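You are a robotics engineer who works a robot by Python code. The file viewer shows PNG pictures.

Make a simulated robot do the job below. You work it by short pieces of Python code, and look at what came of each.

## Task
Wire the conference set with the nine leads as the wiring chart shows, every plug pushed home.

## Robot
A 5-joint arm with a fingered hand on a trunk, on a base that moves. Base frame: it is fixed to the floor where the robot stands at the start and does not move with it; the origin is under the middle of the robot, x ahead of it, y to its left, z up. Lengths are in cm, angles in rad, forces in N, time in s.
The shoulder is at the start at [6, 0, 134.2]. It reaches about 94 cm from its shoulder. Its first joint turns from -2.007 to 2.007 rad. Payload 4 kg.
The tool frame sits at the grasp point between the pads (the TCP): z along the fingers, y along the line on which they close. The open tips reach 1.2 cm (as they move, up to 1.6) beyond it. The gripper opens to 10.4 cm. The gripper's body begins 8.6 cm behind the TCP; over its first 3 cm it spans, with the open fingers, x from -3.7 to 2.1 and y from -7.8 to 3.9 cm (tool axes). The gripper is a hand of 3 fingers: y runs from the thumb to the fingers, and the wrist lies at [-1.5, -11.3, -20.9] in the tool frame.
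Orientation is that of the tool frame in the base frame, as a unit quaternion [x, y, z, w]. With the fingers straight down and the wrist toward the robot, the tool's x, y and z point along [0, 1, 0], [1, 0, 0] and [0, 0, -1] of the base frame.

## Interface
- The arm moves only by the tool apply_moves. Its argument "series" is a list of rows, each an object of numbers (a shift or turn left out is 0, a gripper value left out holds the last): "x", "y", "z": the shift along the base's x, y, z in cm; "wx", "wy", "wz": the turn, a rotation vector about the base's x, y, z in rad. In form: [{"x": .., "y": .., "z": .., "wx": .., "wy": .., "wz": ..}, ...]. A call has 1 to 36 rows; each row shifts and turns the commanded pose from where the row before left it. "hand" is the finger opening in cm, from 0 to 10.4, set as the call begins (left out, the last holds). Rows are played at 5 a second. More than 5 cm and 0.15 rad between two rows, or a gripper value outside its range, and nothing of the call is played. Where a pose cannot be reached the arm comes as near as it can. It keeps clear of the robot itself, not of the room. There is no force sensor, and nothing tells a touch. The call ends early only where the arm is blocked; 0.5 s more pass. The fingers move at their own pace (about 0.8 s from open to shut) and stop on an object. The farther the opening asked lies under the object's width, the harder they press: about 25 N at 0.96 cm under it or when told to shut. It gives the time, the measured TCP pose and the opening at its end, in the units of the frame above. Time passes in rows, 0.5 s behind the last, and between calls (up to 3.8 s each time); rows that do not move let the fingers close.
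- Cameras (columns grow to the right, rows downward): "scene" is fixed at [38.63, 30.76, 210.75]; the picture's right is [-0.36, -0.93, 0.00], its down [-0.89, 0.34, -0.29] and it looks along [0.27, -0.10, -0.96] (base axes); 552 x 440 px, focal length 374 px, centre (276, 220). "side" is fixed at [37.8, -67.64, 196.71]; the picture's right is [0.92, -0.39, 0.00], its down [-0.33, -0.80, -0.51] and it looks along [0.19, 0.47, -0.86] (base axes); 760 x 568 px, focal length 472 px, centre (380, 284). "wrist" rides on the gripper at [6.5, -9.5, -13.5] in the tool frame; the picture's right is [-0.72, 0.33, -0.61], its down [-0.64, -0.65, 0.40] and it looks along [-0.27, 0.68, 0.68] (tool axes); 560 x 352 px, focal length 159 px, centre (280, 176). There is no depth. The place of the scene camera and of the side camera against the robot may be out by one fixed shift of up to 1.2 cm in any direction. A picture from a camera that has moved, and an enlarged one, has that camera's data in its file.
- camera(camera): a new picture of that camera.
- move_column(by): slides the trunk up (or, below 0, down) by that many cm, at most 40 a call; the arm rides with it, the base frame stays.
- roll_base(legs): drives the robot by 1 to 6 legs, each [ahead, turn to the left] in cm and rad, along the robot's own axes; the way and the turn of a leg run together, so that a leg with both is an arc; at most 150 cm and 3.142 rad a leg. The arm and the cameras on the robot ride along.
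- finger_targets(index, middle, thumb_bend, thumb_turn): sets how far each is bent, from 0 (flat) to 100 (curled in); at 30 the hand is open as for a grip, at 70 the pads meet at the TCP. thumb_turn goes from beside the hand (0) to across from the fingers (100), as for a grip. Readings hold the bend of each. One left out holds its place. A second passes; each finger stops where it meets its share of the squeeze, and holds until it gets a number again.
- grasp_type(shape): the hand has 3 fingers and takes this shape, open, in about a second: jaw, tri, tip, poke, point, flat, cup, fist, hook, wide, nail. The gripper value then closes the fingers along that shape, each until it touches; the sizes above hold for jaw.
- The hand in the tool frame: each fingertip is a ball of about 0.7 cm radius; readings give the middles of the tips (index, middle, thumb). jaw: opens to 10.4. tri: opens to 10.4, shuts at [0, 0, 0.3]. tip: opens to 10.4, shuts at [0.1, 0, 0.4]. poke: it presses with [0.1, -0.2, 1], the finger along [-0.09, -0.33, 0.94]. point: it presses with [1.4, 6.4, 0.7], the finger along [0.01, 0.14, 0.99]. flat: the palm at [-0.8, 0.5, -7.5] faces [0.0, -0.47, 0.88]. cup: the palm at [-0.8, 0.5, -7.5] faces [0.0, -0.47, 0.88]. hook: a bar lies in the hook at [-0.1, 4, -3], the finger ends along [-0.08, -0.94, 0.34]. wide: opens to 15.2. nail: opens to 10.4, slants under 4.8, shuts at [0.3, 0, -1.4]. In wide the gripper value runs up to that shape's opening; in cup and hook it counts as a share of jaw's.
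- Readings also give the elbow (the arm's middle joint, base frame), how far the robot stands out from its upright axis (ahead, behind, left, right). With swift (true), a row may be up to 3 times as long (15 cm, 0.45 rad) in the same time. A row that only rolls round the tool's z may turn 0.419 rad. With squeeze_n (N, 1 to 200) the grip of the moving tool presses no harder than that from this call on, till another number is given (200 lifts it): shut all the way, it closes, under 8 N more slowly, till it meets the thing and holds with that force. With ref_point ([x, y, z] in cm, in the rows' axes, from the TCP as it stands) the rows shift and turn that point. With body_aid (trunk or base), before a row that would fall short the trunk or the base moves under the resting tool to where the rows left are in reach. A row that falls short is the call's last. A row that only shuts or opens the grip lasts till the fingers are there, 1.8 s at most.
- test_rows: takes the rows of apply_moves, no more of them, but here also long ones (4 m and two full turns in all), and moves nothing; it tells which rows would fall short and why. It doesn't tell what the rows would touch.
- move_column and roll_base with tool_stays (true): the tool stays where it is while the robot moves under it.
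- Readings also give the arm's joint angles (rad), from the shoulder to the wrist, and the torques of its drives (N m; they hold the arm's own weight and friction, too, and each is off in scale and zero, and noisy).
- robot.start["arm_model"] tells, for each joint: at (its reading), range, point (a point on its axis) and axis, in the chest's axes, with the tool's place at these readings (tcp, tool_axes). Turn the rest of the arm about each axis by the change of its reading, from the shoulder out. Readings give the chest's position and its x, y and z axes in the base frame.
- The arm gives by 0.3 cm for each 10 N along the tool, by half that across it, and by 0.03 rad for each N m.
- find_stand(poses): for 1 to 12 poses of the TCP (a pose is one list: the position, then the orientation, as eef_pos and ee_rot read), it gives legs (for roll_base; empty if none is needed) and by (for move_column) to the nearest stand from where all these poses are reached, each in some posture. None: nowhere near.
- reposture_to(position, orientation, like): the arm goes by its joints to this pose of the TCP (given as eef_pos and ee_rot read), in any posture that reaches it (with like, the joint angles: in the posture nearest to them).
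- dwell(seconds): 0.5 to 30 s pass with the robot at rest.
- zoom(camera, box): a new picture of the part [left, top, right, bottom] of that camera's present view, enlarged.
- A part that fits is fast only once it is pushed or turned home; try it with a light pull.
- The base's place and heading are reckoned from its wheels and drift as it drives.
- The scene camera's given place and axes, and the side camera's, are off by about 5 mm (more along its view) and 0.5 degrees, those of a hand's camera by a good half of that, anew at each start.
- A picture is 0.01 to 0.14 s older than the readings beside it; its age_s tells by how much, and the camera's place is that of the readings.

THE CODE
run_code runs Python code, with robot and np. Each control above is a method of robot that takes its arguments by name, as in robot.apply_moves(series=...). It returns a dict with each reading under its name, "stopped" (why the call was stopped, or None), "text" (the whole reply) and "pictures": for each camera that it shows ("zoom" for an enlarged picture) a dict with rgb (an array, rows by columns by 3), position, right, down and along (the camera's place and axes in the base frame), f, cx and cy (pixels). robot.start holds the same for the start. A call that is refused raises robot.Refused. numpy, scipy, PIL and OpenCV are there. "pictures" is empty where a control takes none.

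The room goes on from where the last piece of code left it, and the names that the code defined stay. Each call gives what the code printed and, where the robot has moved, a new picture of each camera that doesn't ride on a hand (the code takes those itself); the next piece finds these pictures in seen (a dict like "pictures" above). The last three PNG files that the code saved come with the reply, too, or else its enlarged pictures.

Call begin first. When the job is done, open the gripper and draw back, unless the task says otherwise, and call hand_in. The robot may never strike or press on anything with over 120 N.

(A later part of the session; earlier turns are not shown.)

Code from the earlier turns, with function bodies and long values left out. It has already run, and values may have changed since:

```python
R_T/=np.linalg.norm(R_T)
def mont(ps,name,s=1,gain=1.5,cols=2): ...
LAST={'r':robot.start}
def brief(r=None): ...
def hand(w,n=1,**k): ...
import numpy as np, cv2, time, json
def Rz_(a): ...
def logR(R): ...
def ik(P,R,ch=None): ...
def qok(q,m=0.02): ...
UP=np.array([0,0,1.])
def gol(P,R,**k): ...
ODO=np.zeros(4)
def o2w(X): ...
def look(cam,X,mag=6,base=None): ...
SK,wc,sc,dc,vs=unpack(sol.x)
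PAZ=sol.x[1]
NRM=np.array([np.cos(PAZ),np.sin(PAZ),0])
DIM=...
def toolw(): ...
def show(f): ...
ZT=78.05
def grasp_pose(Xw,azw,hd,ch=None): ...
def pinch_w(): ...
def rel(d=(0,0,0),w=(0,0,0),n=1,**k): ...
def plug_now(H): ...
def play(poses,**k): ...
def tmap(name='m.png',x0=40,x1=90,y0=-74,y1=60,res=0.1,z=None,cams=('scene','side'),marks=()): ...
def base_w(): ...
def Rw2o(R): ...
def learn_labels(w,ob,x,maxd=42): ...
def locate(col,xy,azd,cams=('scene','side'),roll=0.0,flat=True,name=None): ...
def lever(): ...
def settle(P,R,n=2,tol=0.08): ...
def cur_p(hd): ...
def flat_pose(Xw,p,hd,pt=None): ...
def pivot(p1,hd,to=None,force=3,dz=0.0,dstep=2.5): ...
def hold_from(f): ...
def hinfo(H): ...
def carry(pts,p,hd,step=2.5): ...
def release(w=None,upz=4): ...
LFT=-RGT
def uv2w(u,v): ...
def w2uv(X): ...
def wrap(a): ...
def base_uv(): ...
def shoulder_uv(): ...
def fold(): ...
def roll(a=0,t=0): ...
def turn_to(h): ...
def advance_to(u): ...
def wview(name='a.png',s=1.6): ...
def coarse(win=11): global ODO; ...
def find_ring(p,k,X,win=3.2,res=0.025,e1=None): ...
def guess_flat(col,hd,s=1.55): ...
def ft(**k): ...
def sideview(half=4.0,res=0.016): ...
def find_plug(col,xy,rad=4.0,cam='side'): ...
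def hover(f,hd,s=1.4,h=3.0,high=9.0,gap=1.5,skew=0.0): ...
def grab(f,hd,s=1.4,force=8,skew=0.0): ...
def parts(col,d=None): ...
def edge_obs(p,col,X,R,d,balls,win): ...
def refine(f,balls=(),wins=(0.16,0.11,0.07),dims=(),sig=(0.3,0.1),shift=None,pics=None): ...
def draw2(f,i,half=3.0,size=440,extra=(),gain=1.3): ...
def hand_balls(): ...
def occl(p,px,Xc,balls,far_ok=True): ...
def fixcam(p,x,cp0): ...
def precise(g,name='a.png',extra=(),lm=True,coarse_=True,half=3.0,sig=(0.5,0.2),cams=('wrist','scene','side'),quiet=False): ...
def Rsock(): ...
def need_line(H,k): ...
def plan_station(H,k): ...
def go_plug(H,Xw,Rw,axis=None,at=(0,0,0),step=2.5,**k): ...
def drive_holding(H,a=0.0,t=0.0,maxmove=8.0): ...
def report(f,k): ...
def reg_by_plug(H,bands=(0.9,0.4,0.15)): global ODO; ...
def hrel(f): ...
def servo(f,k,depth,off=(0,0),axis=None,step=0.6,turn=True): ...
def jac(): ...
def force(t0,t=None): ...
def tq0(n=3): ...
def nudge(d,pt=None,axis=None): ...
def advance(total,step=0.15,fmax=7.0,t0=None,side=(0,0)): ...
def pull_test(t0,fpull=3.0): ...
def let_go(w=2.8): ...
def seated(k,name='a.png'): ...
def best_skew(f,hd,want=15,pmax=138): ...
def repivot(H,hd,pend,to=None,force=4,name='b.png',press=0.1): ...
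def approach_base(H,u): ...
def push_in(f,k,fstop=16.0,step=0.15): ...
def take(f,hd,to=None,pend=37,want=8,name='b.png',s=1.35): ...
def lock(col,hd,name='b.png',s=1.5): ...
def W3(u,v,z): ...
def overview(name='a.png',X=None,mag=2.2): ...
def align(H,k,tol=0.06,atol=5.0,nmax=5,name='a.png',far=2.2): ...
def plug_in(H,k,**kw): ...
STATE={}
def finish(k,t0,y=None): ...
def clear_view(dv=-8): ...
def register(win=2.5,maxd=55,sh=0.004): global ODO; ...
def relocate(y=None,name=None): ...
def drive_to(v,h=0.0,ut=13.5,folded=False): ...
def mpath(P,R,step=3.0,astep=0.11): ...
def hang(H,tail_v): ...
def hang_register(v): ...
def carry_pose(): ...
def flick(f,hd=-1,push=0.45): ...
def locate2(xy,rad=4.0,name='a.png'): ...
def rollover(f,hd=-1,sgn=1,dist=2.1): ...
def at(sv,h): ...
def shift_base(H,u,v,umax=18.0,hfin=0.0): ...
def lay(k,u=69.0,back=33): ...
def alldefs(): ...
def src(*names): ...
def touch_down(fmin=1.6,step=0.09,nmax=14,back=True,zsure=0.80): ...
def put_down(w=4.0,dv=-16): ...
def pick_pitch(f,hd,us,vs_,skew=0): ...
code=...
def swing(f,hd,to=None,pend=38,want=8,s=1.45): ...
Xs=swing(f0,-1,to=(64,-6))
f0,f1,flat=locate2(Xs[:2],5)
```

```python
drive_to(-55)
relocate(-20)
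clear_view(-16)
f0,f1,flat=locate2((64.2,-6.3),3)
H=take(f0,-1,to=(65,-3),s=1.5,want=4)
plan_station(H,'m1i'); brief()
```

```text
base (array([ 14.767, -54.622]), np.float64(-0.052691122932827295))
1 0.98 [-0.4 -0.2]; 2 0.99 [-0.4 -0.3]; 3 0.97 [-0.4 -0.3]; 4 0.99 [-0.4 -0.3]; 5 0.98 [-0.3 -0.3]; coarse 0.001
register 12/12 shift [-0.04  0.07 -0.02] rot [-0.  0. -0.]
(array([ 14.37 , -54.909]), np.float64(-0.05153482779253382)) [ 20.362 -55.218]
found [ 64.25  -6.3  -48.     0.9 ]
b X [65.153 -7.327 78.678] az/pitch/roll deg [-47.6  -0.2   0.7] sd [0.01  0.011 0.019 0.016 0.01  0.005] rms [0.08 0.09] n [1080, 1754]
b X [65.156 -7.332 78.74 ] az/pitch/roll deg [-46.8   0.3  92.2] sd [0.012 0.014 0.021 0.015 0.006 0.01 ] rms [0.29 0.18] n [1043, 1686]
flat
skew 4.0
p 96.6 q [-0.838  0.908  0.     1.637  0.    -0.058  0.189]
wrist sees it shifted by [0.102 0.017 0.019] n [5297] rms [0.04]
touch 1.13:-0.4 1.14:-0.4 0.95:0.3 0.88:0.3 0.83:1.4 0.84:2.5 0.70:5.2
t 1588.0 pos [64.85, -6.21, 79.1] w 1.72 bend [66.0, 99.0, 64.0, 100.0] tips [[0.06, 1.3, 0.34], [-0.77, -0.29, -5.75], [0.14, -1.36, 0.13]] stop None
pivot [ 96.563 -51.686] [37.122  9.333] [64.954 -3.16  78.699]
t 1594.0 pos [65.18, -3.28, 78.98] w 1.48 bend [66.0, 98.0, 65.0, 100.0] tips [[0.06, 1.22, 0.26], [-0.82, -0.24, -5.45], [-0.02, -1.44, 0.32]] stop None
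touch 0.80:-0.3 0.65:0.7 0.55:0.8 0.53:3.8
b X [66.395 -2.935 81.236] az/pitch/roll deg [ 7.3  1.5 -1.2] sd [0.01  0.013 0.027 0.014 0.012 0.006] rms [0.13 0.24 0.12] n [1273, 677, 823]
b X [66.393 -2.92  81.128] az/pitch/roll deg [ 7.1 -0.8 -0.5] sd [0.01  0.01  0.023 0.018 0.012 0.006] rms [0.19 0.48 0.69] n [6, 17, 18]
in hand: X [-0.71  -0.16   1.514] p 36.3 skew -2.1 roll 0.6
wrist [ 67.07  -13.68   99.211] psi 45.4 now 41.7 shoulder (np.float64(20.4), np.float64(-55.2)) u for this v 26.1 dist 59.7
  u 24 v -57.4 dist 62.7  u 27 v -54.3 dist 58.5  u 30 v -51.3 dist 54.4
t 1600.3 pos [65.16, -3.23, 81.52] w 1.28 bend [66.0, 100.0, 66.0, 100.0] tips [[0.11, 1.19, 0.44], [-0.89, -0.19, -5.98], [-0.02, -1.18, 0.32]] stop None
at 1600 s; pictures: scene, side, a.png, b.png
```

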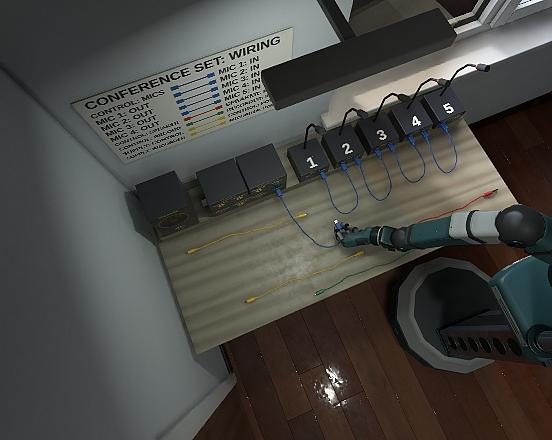

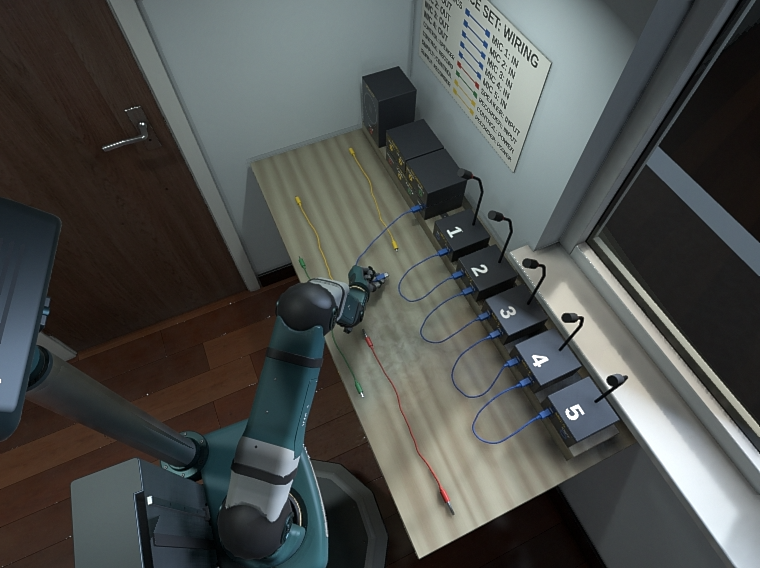

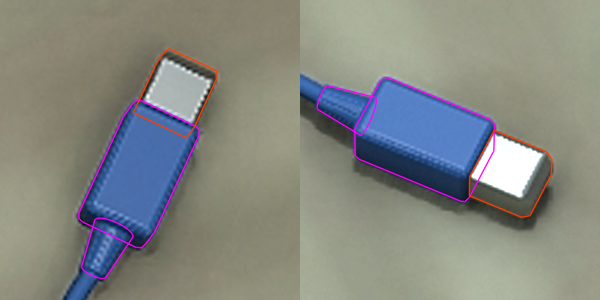

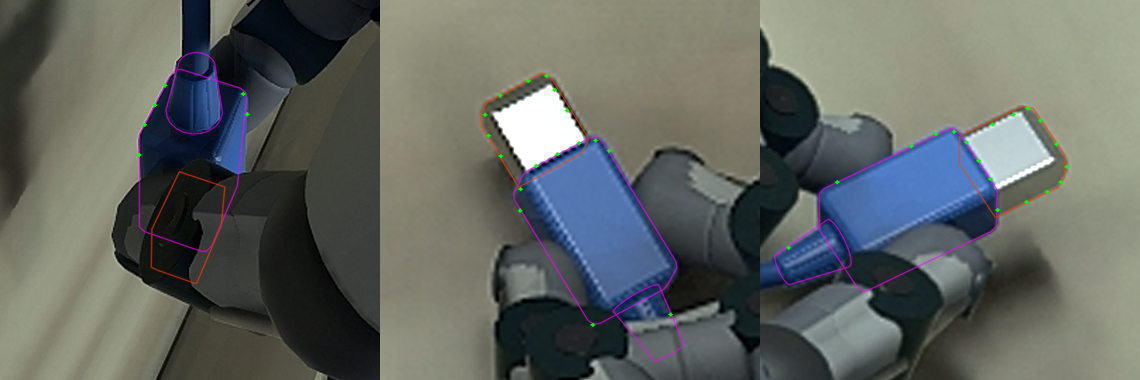

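```python
g=plug_now(H)
go_plug(H,g['X']+[0,1,5],g['R']); 
go_plug(H,SK['m1i']-NRM*11+UP*2.5,Rsock())
approach_base(H,20.8)
register(win=2); brief()
f=precise(plug_now(H),name='c.png'); hinfo(hold_from(f)); 
if np.linalg.norm(logR(hold_from(f)['R']@H['R'].T))<0.2:
    H=hold_from(f); plan_station(H,'m1i'); print(plug_in(H,'m1i'))
```

```text
base (array([ 20.714, -55.226]), np.float64(-0.05183769682014949)) shoulder [ 26.706 -55.537]
register 5/5 shift [-0.07 -0.04  0.04] rot [ 0.001 -0.001  0.   ]
t 1606.1 pos [72.44, 0.9, 88.05] w 1.28 bend [66.0, 100.0, 66.0, 100.0] tips [[0.11, 1.19, 0.44], [-0.89, -0.19, -5.98], [0.02, -1.34, 0.32]] stop None
b X [73.616  1.193 87.72 ] az/pitch/roll deg [ 8.5 -2.1  1.1] sd [0.01  0.01  0.021 0.019 0.013 0.007] rms [0.28 0.71 0.48] n [6, 15, 19]
in hand: X [-0.749 -0.033  1.666] p 35.8 skew -1.0 roll 1.3
wrist [ 66.563 -13.634  98.956] psi 44.3 now 46.4 shoulder (np.float64(26.6), np.float64(-55.6)) u for this v 23.6 dist 61.5
  u 24 v -55.2 dist 61.0  u 27 v -52.3 dist 56.9  u 30 v -49.4 dist 52.8
m1i: tip depth -2.06 left 0.041 up 0.096 | yaw 1.5 pitch -0.4 roll 5.4 | body gap 3.36
m1i: tip depth -0.71 left 0.015 up -0.005 | yaw 2.9 pitch -0.3 roll -2.5 | body gap 2.01
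m1i: tip depth -0.32 left -0.093 up 0.059 | yaw 0.4 pitch 0.6 roll 2.5 | body gap 1.62
m1i: tip depth -0.28 left 0.004 up 0.063 | yaw 1.1 pitch -0.6 roll 0.6 | body gap 1.58
m1i: tip depth -0.39 left -0.067 up 0.061 | yaw 0.0 pitch 2.0 roll -1.2 | body gap 1.69
m1i: tip depth -0.25 left 0.088 up -0.064 | yaw 0.1 pitch -0.4 roll -0.4 | body gap 1.55
rms [0.35 0.42 0.67] n [4, 17, 13]
in hand: X [-0.902 -0.036  1.723] p 39.5 skew -2.0 roll -0.2
NOT ALIGNED
False
at 1612 s; pictures: scene, side, c.png, a.png
```

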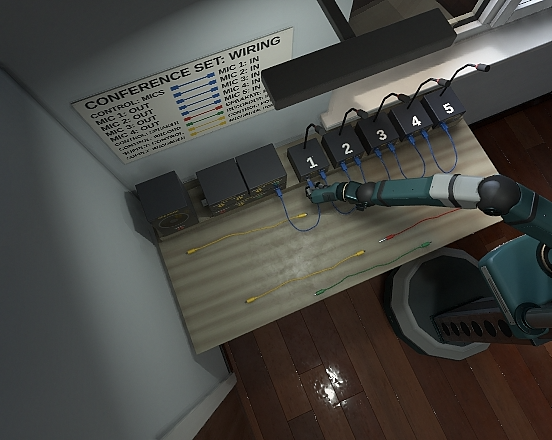

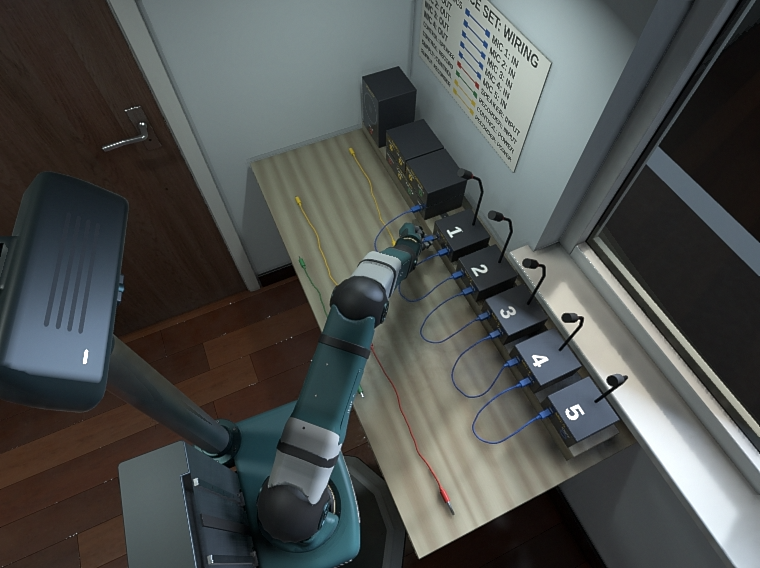

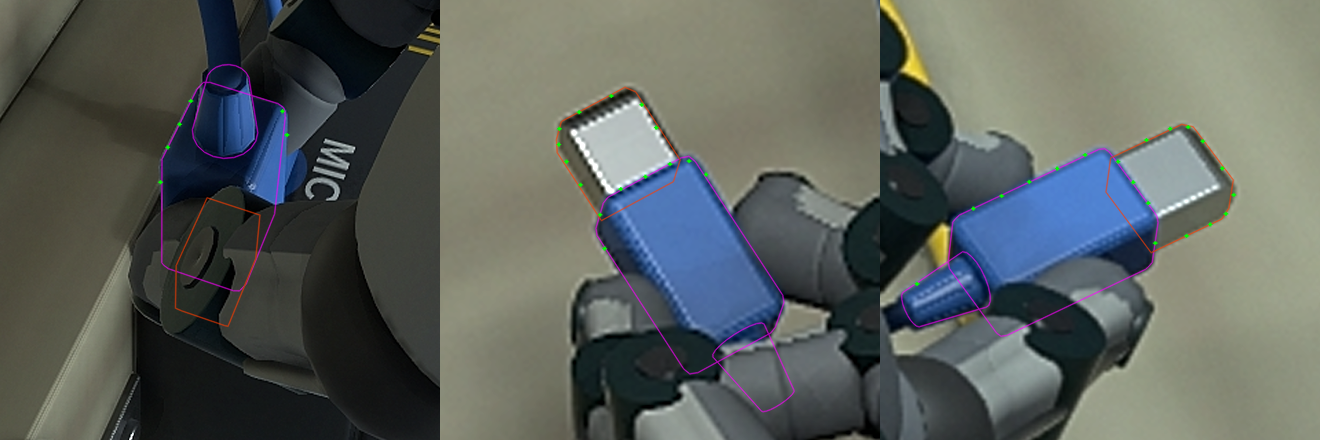

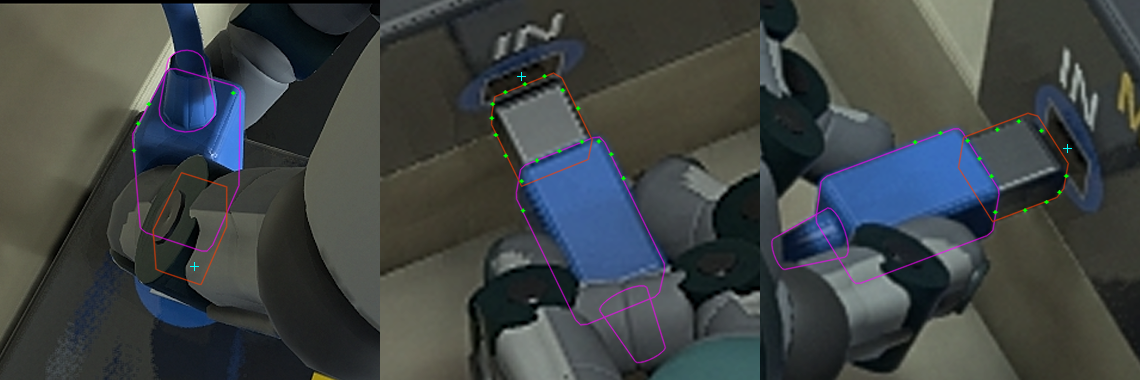

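```python
k='m1i'; f=STATE['f']
ok,t0=push_in(f,k); STATE['t0']=t0
if ok: finish(k,t0); seated(k,'b.png')
```

```text
m1i: tip depth -0.25 left 0.088 up -0.064 | yaw 0.1 pitch -0.4 roll -0.4 | body gap 1.55
gap 1.55: 0.15>0.06 F(-1 -1 0) | 0.30>0.25 F(-2 -1 1) | 0.45>0.43 F(-1 -1 1) | 0.60>0.57 F(-1 -1 1) | 0.75>0.73 F(2 -0 1) | 0.90>0.78 F(2 -0 0) | 1.05>0.85 F(6 1 -1) | 1.20>1.01 F(3 -0 1) | 1.35>1.10 F(6 1 -1) | 1.50>1.17 F(6 -0 -0) | 1.65>1.35 F(7 -1 2) | 1.80>1.36 F(8 -1 1) | 1.95>1.71 F(8 -1 -0) | 2.10>1.70 F(9 -0 -1) | 2.25>1.86 F(8 -1 0) | 2.40>1.89 F(13 -0 -1) | 2.55>1.95 F(14 -1 1) HOME
pull | -0.05 F8.7 | -0.02 F3.7 | -0.04 F2.0 | -0.23 F0.4 | -0.41 F-1.9 | -0.43 F-3.3
re-press -1 3 7 9 4 3
b X [84.809  1.178 85.441] az/pitch/roll deg [ 1.8  0.7 -0.4] sd [0.02  0.013 0.022 0.018 0.008 0.006] rms [0.48 0.45 0.64] n [16, 15, 13]
m1i: tip depth 1.25 left -0.010 up 0.058 | yaw -0.2 pitch 0.7 roll -0.4 | body gap 0.05
at 1633 s; pictures: scene, side, b.png
```

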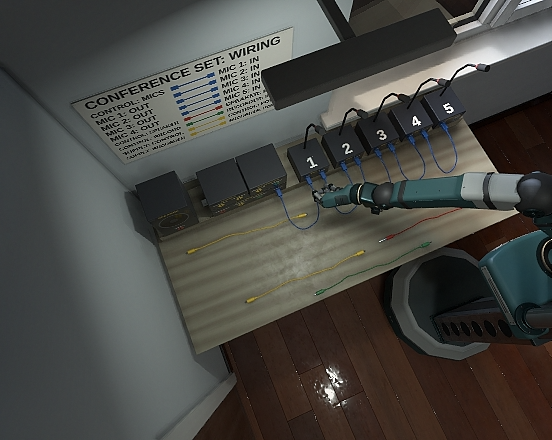

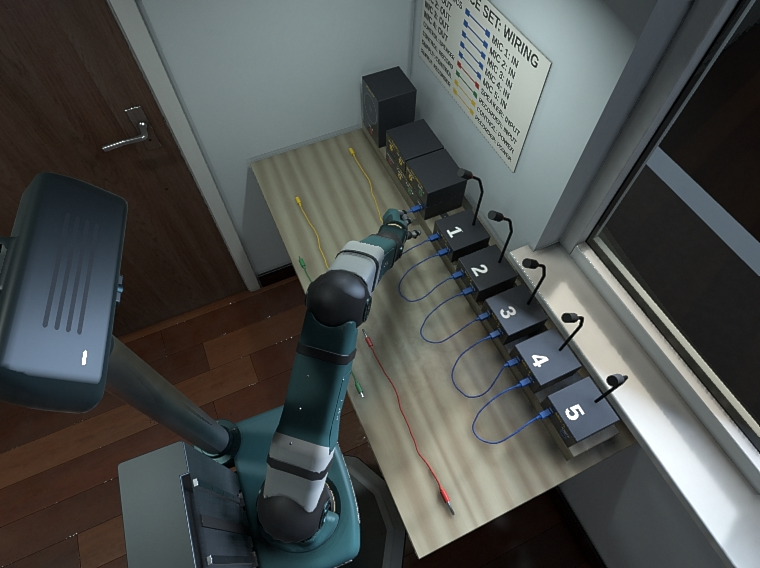

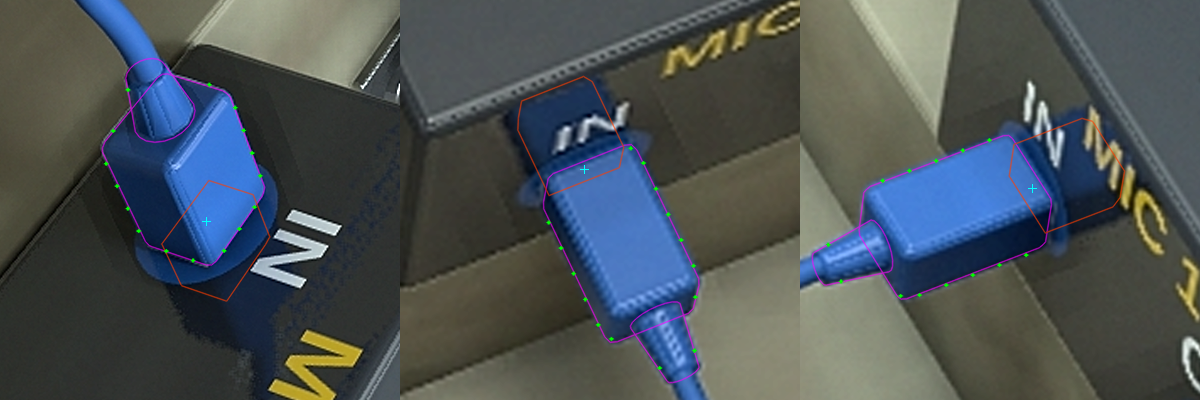

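```python
rel([0,0,6],n=2)
drive_to(12)
relocate(15)
clear_view(-22)
tmap('m.png',y0=-20,y1=60,res=0.08,cams=('scene','side'))
src('hand_balls','parts','refine','edge_obs','draw2')
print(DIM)
```

```text
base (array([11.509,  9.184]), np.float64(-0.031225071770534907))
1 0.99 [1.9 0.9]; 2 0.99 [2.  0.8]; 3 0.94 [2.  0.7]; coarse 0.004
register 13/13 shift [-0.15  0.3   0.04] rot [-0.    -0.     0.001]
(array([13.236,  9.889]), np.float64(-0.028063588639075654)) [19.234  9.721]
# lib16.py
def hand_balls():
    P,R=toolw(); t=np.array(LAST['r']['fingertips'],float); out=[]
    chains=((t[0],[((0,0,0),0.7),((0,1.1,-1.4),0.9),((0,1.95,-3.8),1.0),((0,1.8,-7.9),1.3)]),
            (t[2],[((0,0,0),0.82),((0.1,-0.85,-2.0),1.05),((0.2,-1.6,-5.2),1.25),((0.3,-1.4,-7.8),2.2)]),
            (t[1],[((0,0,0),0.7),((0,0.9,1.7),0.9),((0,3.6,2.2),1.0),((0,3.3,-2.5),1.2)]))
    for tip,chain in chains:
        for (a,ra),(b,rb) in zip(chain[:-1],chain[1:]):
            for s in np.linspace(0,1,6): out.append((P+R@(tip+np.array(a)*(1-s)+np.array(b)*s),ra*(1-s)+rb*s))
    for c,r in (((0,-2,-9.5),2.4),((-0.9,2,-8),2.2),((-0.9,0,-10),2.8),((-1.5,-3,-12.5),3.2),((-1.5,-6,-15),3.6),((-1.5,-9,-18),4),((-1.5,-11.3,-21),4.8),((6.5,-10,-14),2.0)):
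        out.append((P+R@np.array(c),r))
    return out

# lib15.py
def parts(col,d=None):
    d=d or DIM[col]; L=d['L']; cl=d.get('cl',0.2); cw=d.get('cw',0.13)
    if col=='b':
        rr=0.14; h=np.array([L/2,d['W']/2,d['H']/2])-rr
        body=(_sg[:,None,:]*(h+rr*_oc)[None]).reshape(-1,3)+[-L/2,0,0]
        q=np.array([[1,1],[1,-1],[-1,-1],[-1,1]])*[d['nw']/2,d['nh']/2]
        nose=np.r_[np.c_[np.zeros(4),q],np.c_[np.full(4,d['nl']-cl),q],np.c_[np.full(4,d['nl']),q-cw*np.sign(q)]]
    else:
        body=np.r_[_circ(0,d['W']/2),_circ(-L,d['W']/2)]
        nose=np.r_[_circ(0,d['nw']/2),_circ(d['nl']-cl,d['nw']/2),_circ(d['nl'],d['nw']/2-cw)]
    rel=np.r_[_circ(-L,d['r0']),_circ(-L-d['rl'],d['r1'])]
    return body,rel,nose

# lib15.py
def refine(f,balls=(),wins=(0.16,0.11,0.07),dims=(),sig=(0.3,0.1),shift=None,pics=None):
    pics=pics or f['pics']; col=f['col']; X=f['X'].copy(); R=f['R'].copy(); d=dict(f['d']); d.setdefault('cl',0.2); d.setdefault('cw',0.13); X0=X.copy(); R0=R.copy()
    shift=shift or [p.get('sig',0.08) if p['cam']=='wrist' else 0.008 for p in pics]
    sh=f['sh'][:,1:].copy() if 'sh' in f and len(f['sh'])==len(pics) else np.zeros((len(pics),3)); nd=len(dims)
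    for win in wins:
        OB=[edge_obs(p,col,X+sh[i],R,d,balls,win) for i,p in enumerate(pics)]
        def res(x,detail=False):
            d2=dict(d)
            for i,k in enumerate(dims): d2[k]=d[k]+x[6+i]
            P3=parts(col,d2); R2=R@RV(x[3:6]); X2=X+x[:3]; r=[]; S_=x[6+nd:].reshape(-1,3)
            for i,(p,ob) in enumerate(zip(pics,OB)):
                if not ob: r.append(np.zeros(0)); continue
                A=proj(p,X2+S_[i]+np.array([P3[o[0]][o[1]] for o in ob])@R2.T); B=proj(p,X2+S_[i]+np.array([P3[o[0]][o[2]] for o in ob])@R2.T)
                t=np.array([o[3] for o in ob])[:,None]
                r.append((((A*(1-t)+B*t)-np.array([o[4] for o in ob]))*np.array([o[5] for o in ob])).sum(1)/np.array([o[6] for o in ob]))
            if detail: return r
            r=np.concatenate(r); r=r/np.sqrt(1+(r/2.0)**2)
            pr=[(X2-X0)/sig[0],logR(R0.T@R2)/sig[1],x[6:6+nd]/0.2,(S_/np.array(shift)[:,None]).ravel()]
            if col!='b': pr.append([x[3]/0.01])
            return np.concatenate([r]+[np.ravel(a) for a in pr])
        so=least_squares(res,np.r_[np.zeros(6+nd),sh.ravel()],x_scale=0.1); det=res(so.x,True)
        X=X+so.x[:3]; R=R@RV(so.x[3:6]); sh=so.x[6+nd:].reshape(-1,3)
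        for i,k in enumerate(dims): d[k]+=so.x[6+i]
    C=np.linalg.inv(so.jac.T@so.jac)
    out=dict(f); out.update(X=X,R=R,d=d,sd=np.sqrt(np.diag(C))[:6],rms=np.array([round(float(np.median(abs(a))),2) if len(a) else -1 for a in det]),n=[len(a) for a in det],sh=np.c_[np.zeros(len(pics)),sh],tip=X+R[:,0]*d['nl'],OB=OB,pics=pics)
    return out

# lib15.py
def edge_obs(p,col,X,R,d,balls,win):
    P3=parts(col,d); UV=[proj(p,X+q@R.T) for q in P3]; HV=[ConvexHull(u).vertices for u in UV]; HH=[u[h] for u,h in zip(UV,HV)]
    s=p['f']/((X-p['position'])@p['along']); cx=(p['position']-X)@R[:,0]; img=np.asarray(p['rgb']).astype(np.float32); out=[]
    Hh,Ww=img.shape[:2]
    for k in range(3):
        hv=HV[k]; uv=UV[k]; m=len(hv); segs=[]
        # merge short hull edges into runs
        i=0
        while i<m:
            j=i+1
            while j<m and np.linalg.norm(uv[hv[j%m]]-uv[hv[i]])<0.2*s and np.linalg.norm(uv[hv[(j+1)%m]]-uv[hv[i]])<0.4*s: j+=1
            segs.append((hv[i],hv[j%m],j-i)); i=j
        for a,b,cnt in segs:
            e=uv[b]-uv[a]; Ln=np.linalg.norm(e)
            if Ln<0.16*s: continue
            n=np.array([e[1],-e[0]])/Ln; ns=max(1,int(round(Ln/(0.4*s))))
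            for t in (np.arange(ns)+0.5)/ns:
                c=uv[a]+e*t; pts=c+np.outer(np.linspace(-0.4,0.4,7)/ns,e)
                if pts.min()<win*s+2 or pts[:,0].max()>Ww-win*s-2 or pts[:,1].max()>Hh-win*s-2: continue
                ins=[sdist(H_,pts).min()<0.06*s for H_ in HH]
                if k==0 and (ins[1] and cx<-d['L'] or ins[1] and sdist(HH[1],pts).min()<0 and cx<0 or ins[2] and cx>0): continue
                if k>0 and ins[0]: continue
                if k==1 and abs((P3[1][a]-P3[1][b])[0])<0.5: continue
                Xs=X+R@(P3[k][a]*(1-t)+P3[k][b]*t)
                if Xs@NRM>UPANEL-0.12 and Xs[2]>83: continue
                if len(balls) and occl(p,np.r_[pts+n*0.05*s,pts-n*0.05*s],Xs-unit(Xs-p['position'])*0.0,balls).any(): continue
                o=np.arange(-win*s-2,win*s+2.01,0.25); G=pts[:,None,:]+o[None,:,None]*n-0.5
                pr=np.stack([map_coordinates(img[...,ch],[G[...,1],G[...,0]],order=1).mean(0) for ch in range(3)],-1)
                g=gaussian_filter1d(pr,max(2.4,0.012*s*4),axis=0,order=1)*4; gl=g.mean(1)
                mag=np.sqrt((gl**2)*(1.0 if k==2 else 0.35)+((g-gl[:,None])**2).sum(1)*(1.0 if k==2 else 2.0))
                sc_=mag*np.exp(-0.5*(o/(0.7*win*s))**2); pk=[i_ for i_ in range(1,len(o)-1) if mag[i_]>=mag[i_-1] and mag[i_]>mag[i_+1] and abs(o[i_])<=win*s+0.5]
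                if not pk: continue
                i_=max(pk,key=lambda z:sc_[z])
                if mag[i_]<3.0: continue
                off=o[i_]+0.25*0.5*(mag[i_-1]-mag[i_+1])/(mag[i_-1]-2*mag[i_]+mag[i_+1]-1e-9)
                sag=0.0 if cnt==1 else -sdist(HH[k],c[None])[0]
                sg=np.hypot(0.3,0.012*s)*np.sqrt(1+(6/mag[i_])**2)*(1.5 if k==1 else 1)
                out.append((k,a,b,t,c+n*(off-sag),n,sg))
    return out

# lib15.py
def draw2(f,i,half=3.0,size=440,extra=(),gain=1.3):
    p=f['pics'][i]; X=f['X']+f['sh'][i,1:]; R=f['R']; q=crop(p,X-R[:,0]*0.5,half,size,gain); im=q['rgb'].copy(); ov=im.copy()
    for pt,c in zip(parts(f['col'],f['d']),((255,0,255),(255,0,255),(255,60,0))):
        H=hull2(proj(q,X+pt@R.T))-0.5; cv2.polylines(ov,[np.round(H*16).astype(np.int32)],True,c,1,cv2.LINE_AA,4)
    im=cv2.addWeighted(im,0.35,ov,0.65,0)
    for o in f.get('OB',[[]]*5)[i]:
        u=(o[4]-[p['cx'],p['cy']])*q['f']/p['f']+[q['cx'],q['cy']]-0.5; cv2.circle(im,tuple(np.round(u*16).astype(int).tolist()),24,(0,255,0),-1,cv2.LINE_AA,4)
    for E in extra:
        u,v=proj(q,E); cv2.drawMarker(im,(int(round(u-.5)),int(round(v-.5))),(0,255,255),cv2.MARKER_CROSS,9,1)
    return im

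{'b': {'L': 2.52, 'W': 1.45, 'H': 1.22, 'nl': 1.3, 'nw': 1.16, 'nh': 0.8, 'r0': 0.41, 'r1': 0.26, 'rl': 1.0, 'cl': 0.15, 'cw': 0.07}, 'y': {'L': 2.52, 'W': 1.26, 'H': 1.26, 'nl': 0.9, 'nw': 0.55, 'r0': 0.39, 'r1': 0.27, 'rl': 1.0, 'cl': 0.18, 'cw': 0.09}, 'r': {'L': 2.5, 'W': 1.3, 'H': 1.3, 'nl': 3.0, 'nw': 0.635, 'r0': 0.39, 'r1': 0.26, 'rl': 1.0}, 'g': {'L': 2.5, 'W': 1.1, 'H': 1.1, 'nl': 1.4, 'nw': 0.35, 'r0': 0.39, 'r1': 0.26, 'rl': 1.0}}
at 1660 s; pictures: scene, side, m.png
```

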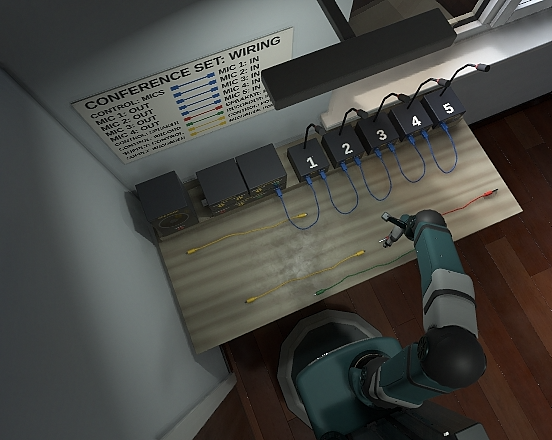

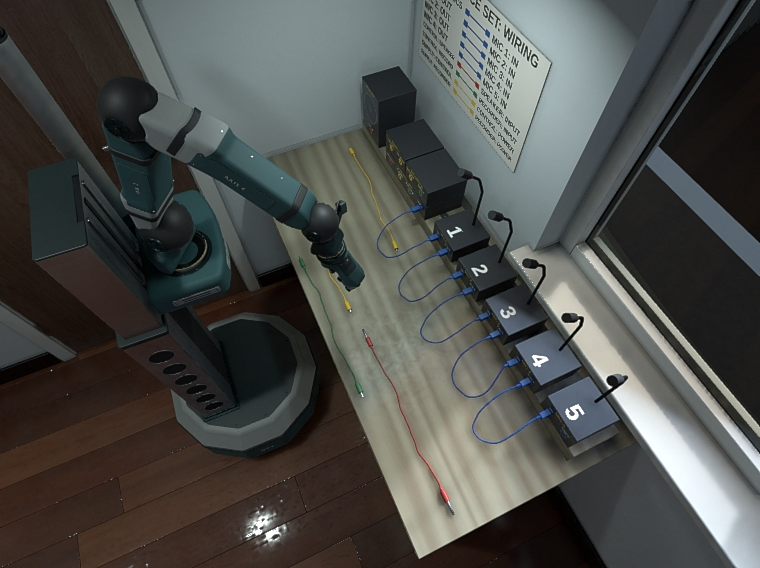

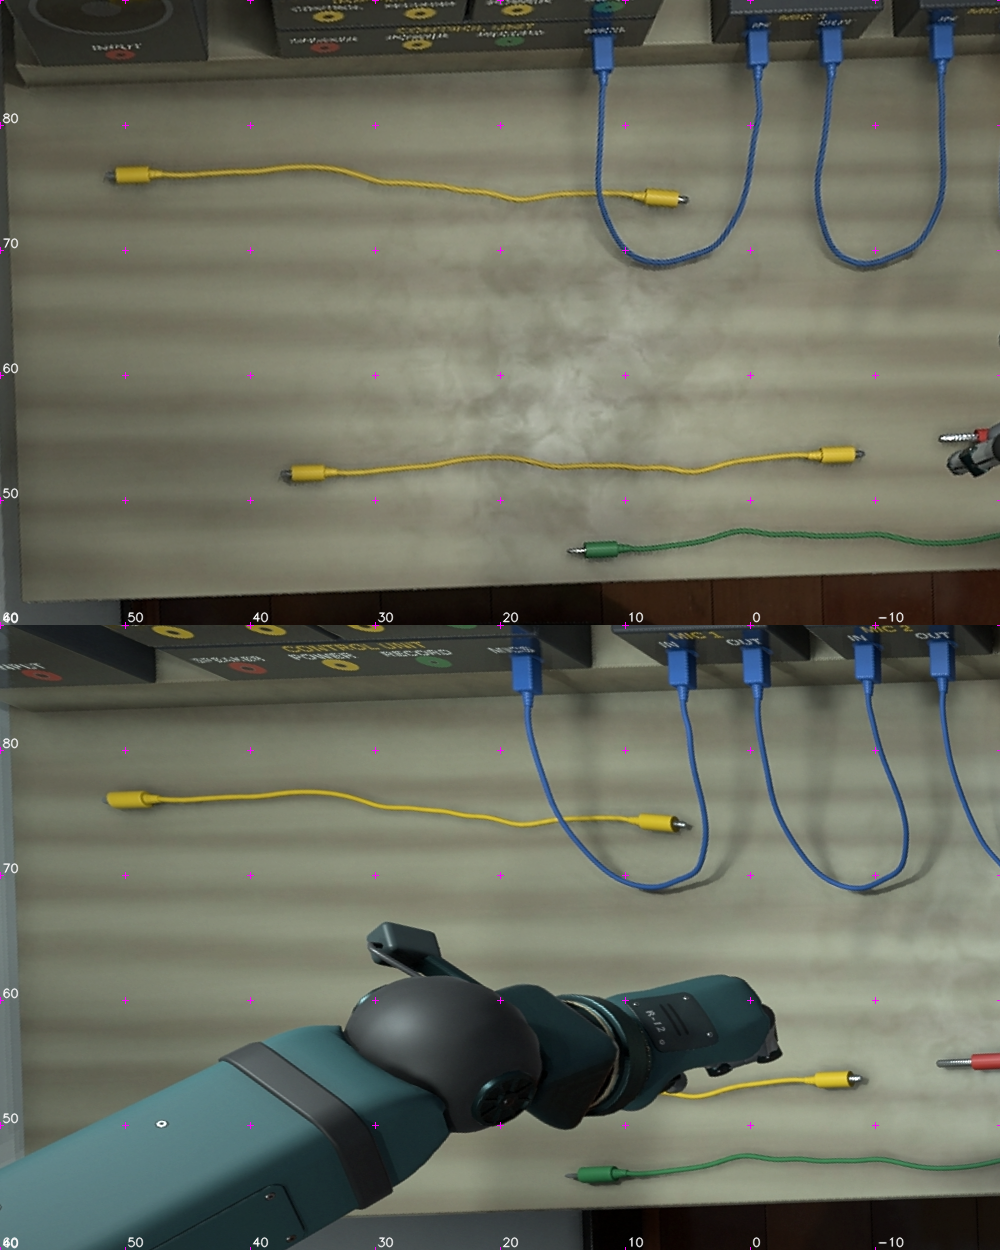

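```python
code='''
def locr(col,xy,rad=4.0,name='a.png',dims=()):
    c,az=find_plug(col,xy,rad); f=locate(col,c,az)
    f=refine(f,dims=dims,wins=(0.25,0.16,0.1) if dims else (0.16,0.11,0.07)); show(f)
    if dims: print({k:round(f['d'][k],3) for k in dims})
    if name: mont([draw2(f,i,3.5,380) for i in range(2)],name,1,1,2)
    return f
def balls_at(P,R,tips=None):
    """hand balls (world) for an odometry-frame pose"""
    P0,R0=toolw(); B=hand_balls(); Pw=o2w(P); Rw=Rz_(ODO[3])@R
    return [(Pw+Rw@(R0.T@(c-P0)),r) for c,r in B]
'''
open('lib37.py','w').write(code); exec(code)
fy=locr('y',(76,49.5),3)
hand(2.9,squeeze_n=200)
a=fy['R'][:,0]; Xp=fy['X']-a*1.3; Xp[2]=ZT+0.7
P,R,p=grasp_pose(Xp,np.arctan2(a[1],a[0]),1); print(np.degrees(p),ik(P,R),qok(ik(P,R)))
B=balls_at(P,R); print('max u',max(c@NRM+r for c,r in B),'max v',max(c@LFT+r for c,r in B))
src('mpath','show')
```

```text
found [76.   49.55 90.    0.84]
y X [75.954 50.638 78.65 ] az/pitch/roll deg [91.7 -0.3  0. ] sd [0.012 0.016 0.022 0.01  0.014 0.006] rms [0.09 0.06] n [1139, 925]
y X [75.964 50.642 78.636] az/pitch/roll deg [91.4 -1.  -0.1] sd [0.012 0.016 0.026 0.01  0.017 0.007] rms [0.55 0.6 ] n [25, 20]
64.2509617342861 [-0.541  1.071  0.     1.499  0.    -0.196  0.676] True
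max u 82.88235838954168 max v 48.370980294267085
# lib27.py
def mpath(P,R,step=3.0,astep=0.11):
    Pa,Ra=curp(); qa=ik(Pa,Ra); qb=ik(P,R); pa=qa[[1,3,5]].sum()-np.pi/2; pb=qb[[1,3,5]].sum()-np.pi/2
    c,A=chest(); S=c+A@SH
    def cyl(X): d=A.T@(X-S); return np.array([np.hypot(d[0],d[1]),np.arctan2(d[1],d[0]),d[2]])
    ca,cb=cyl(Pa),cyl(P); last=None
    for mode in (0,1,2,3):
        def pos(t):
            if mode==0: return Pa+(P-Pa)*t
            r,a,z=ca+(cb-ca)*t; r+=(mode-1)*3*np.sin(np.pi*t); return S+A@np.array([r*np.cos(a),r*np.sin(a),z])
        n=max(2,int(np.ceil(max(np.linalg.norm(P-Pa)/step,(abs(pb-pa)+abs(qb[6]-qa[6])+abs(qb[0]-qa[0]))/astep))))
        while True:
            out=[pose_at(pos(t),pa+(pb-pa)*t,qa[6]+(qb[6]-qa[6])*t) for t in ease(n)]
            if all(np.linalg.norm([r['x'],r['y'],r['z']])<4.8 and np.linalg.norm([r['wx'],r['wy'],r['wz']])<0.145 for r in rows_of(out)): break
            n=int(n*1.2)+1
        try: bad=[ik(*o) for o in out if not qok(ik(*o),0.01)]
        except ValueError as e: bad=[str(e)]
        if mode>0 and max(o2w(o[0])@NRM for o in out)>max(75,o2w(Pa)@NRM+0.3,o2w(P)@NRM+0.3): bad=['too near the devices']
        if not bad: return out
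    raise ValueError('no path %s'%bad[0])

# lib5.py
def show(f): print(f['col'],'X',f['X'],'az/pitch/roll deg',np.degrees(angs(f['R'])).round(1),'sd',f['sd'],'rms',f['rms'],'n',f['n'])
at 1661 s; pictures: scene, side, a.png
```

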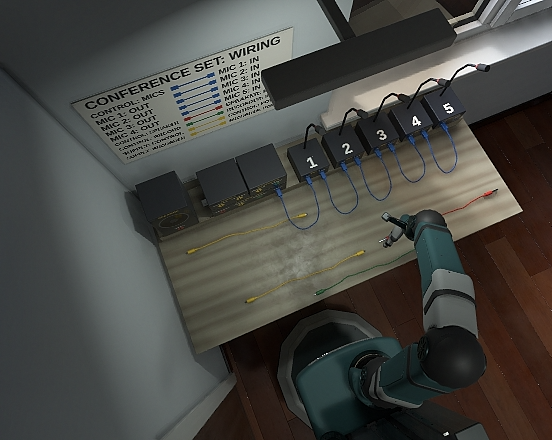

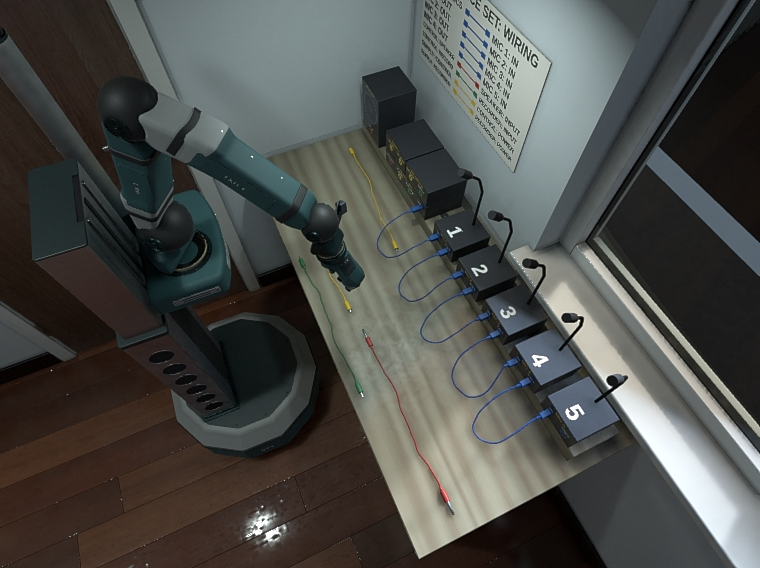

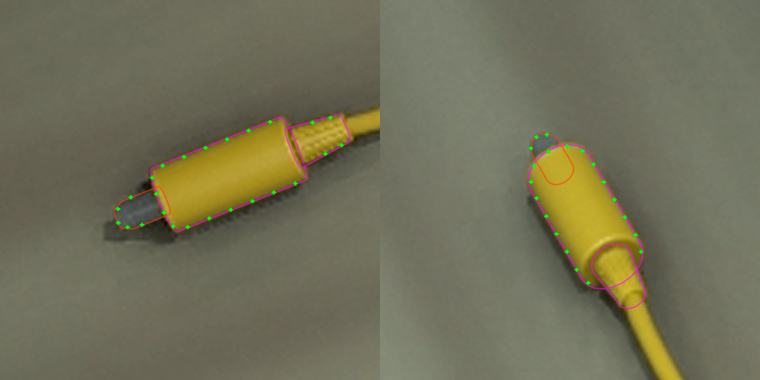

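```python
az=np.arctan2(a[1],a[0])
P1,R1,_=grasp_pose(Xp+[-8,0,8],az,1); play(mpath(P1,R1))
P2,R2,_=grasp_pose(Xp+[-1.5,0,3.5],az,1); gol(P2,R2,step=1.0)
register(win=2)
mont([look('scene',Xp+[2,-3,6],4),look('side',Xp+[2,-3,6],5)],'a.png',1,1.5,2)
```

```text
bad registration [ 4.7  0.3  2.   4.6  0.1 82.8]
at 1668 s; pictures: scene, side, a.png
```

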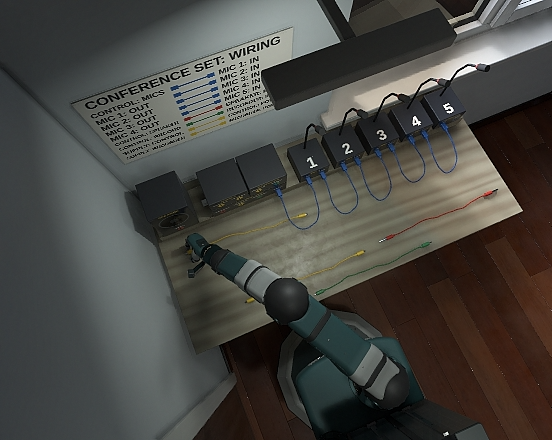

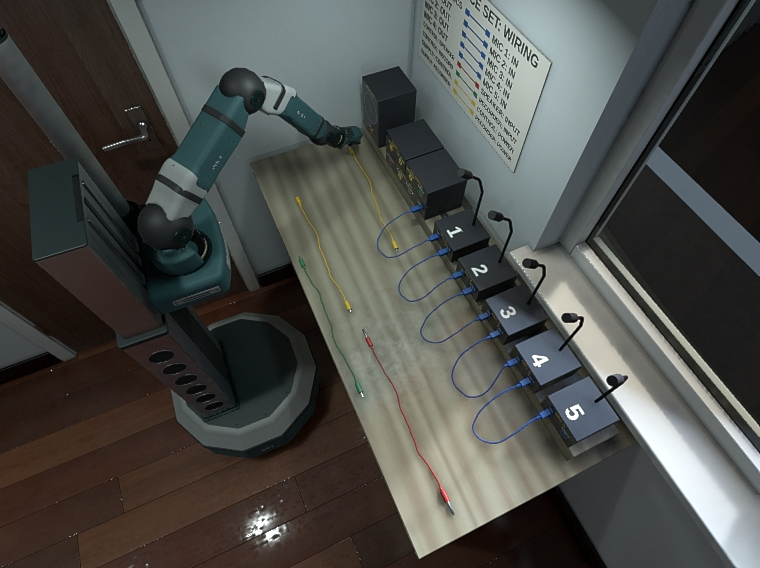

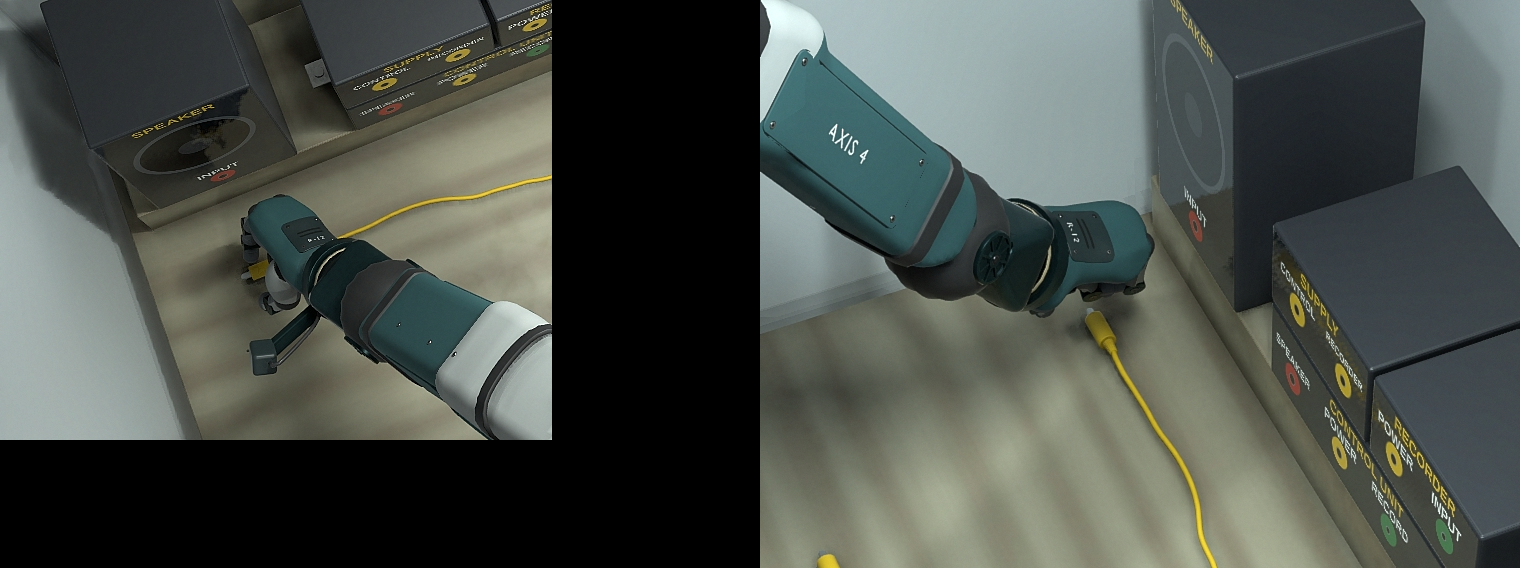

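```python
print(base_uv())
g=hover(fy,1,s=1.3,gap=1.6); grab(g,1,s=1.3,force=12)
p0,_=cur_p(1)
u,v=w2uv(pinch_w())
carry([W3(u-1,v,81),W3(70,48,86),W3(66,48,100)],p0,1,step=1.5)
brief(); overview('a.png',X=W3(70,30,85),mag=2)
```

```text
(array([13.226,  9.889]), np.float64(-0.028063588639075654))
p 64.3 q [-0.541  0.999  0.     1.534  0.    -0.159  0.675]
wrist sees it shifted by [ 0.108 -0.253  0.002] n [2825] rms [0.08]
touch 1.11:0.6 1.12:-0.2 0.99:0.2 0.84:2.5 0.83:3.8
t 1677.2 pos [75.81, 47.72, 79.23] w 0.73 bend [66.0, 100.0, 68.0, 100.0] tips [[0.09, 1.05, 0.46], [-0.85, -0.31, -5.77], [0.12, -1.04, 0.31]] stop None
t 1681.0 pos [63.93, 49.01, 100.29] w 0.72 bend [66.0, 100.0, 68.0, 100.0] tips [[0.09, 1.05, 0.46], [-0.85, -0.31, -5.77], [0.16, -1.09, 0.22]] stop None
at 1682 s; pictures: scene, side, a.png
```

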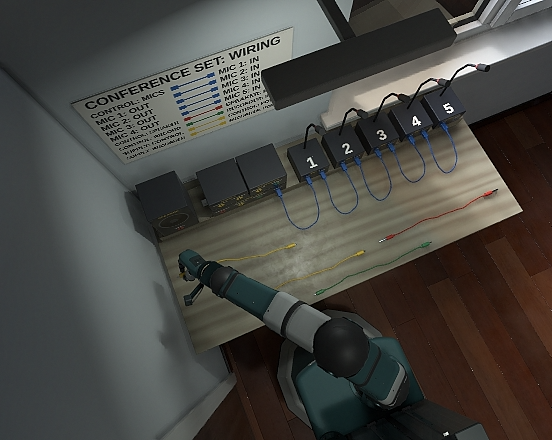

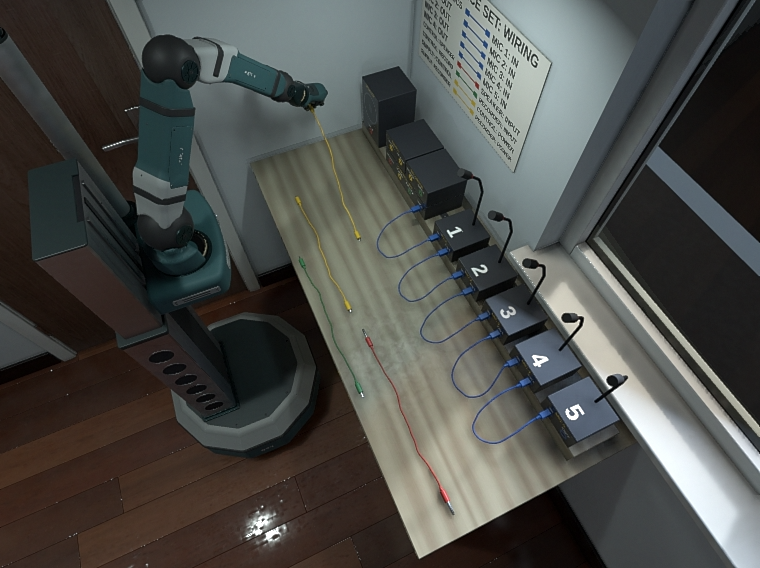

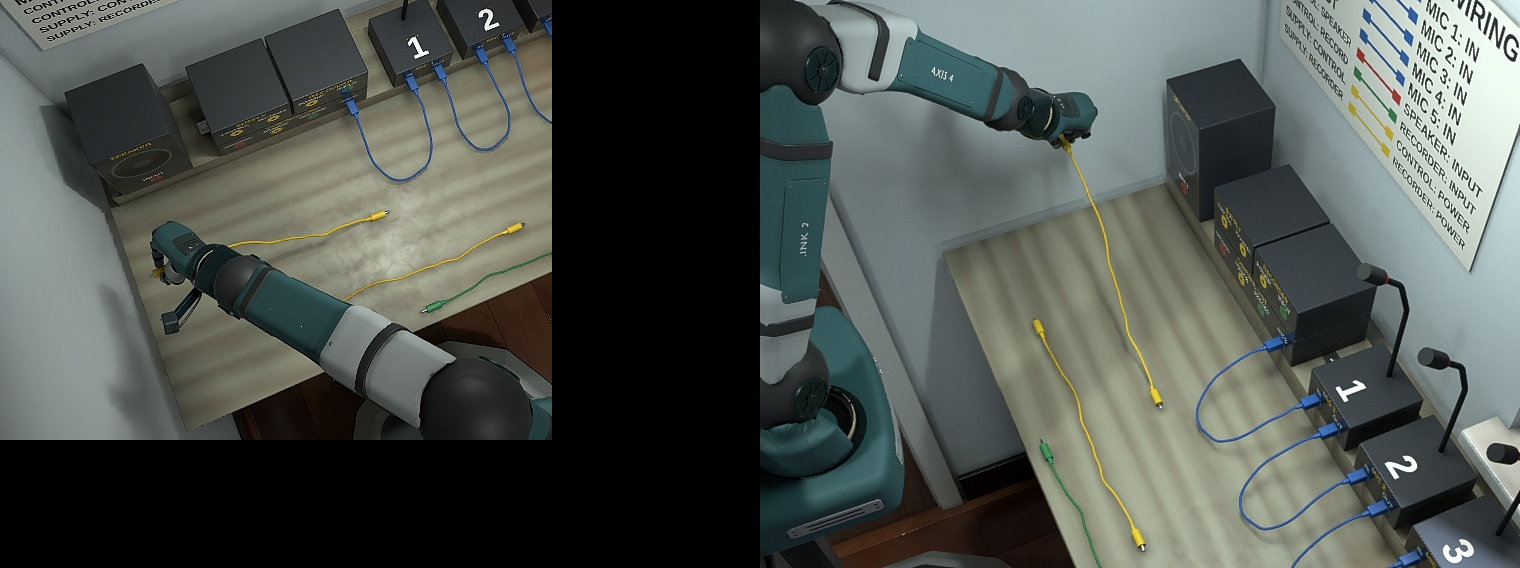

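```python
carry([W3(65,48,88),W3(64,47,80)],p0,1,step=1.5)
put_down(dv=-22)
relocate(15); clear_view(-22)
fy=locr('y',(65.5,15),5)
print(best_skew(fy,-1,4), pick_pitch(fy,-1,*shoulder_uv()))
```

```text
1 0.99 [ 0.1 -0.1]; 2 0.99 [ 0.1 -0.1]; 3 0.93 [ 0.  -0.1]; coarse -0.004
register 13/13 shift [-0.17  0.    0.01] rot [0.001 0.    0.004]
(array([13.149,  9.873]), np.float64(-0.027469456370125656)) [19.147  9.708]
found [  70.45   15.7  -180.      0.  ]
y X [73.155 15.639 78.677] az/pitch/roll deg [-175.7    0.4   -0.3] sd [0.023 0.02  0.023 0.01  0.014 0.011] rms [0.36 0.35] n [1026, 1348]
y X [73.114 15.527 78.595] az/pitch/roll deg [-174.5   -1.2   -0.3] sd [0.082 0.168 0.239 0.01  0.081 0.059] rms [-1.    0.36] n [0, 4]
Traceback (most recent call last):
  File "code119", line 5, in <module>
    print(best_skew(fy,-1,4), pick_pitch(fy,-1,*shoulder_uv()))
          ~~~~~~~~~^^^^^^^^^
RuntimeError: no grasp from here
at 1704 s; pictures: scene, side, a.png
```

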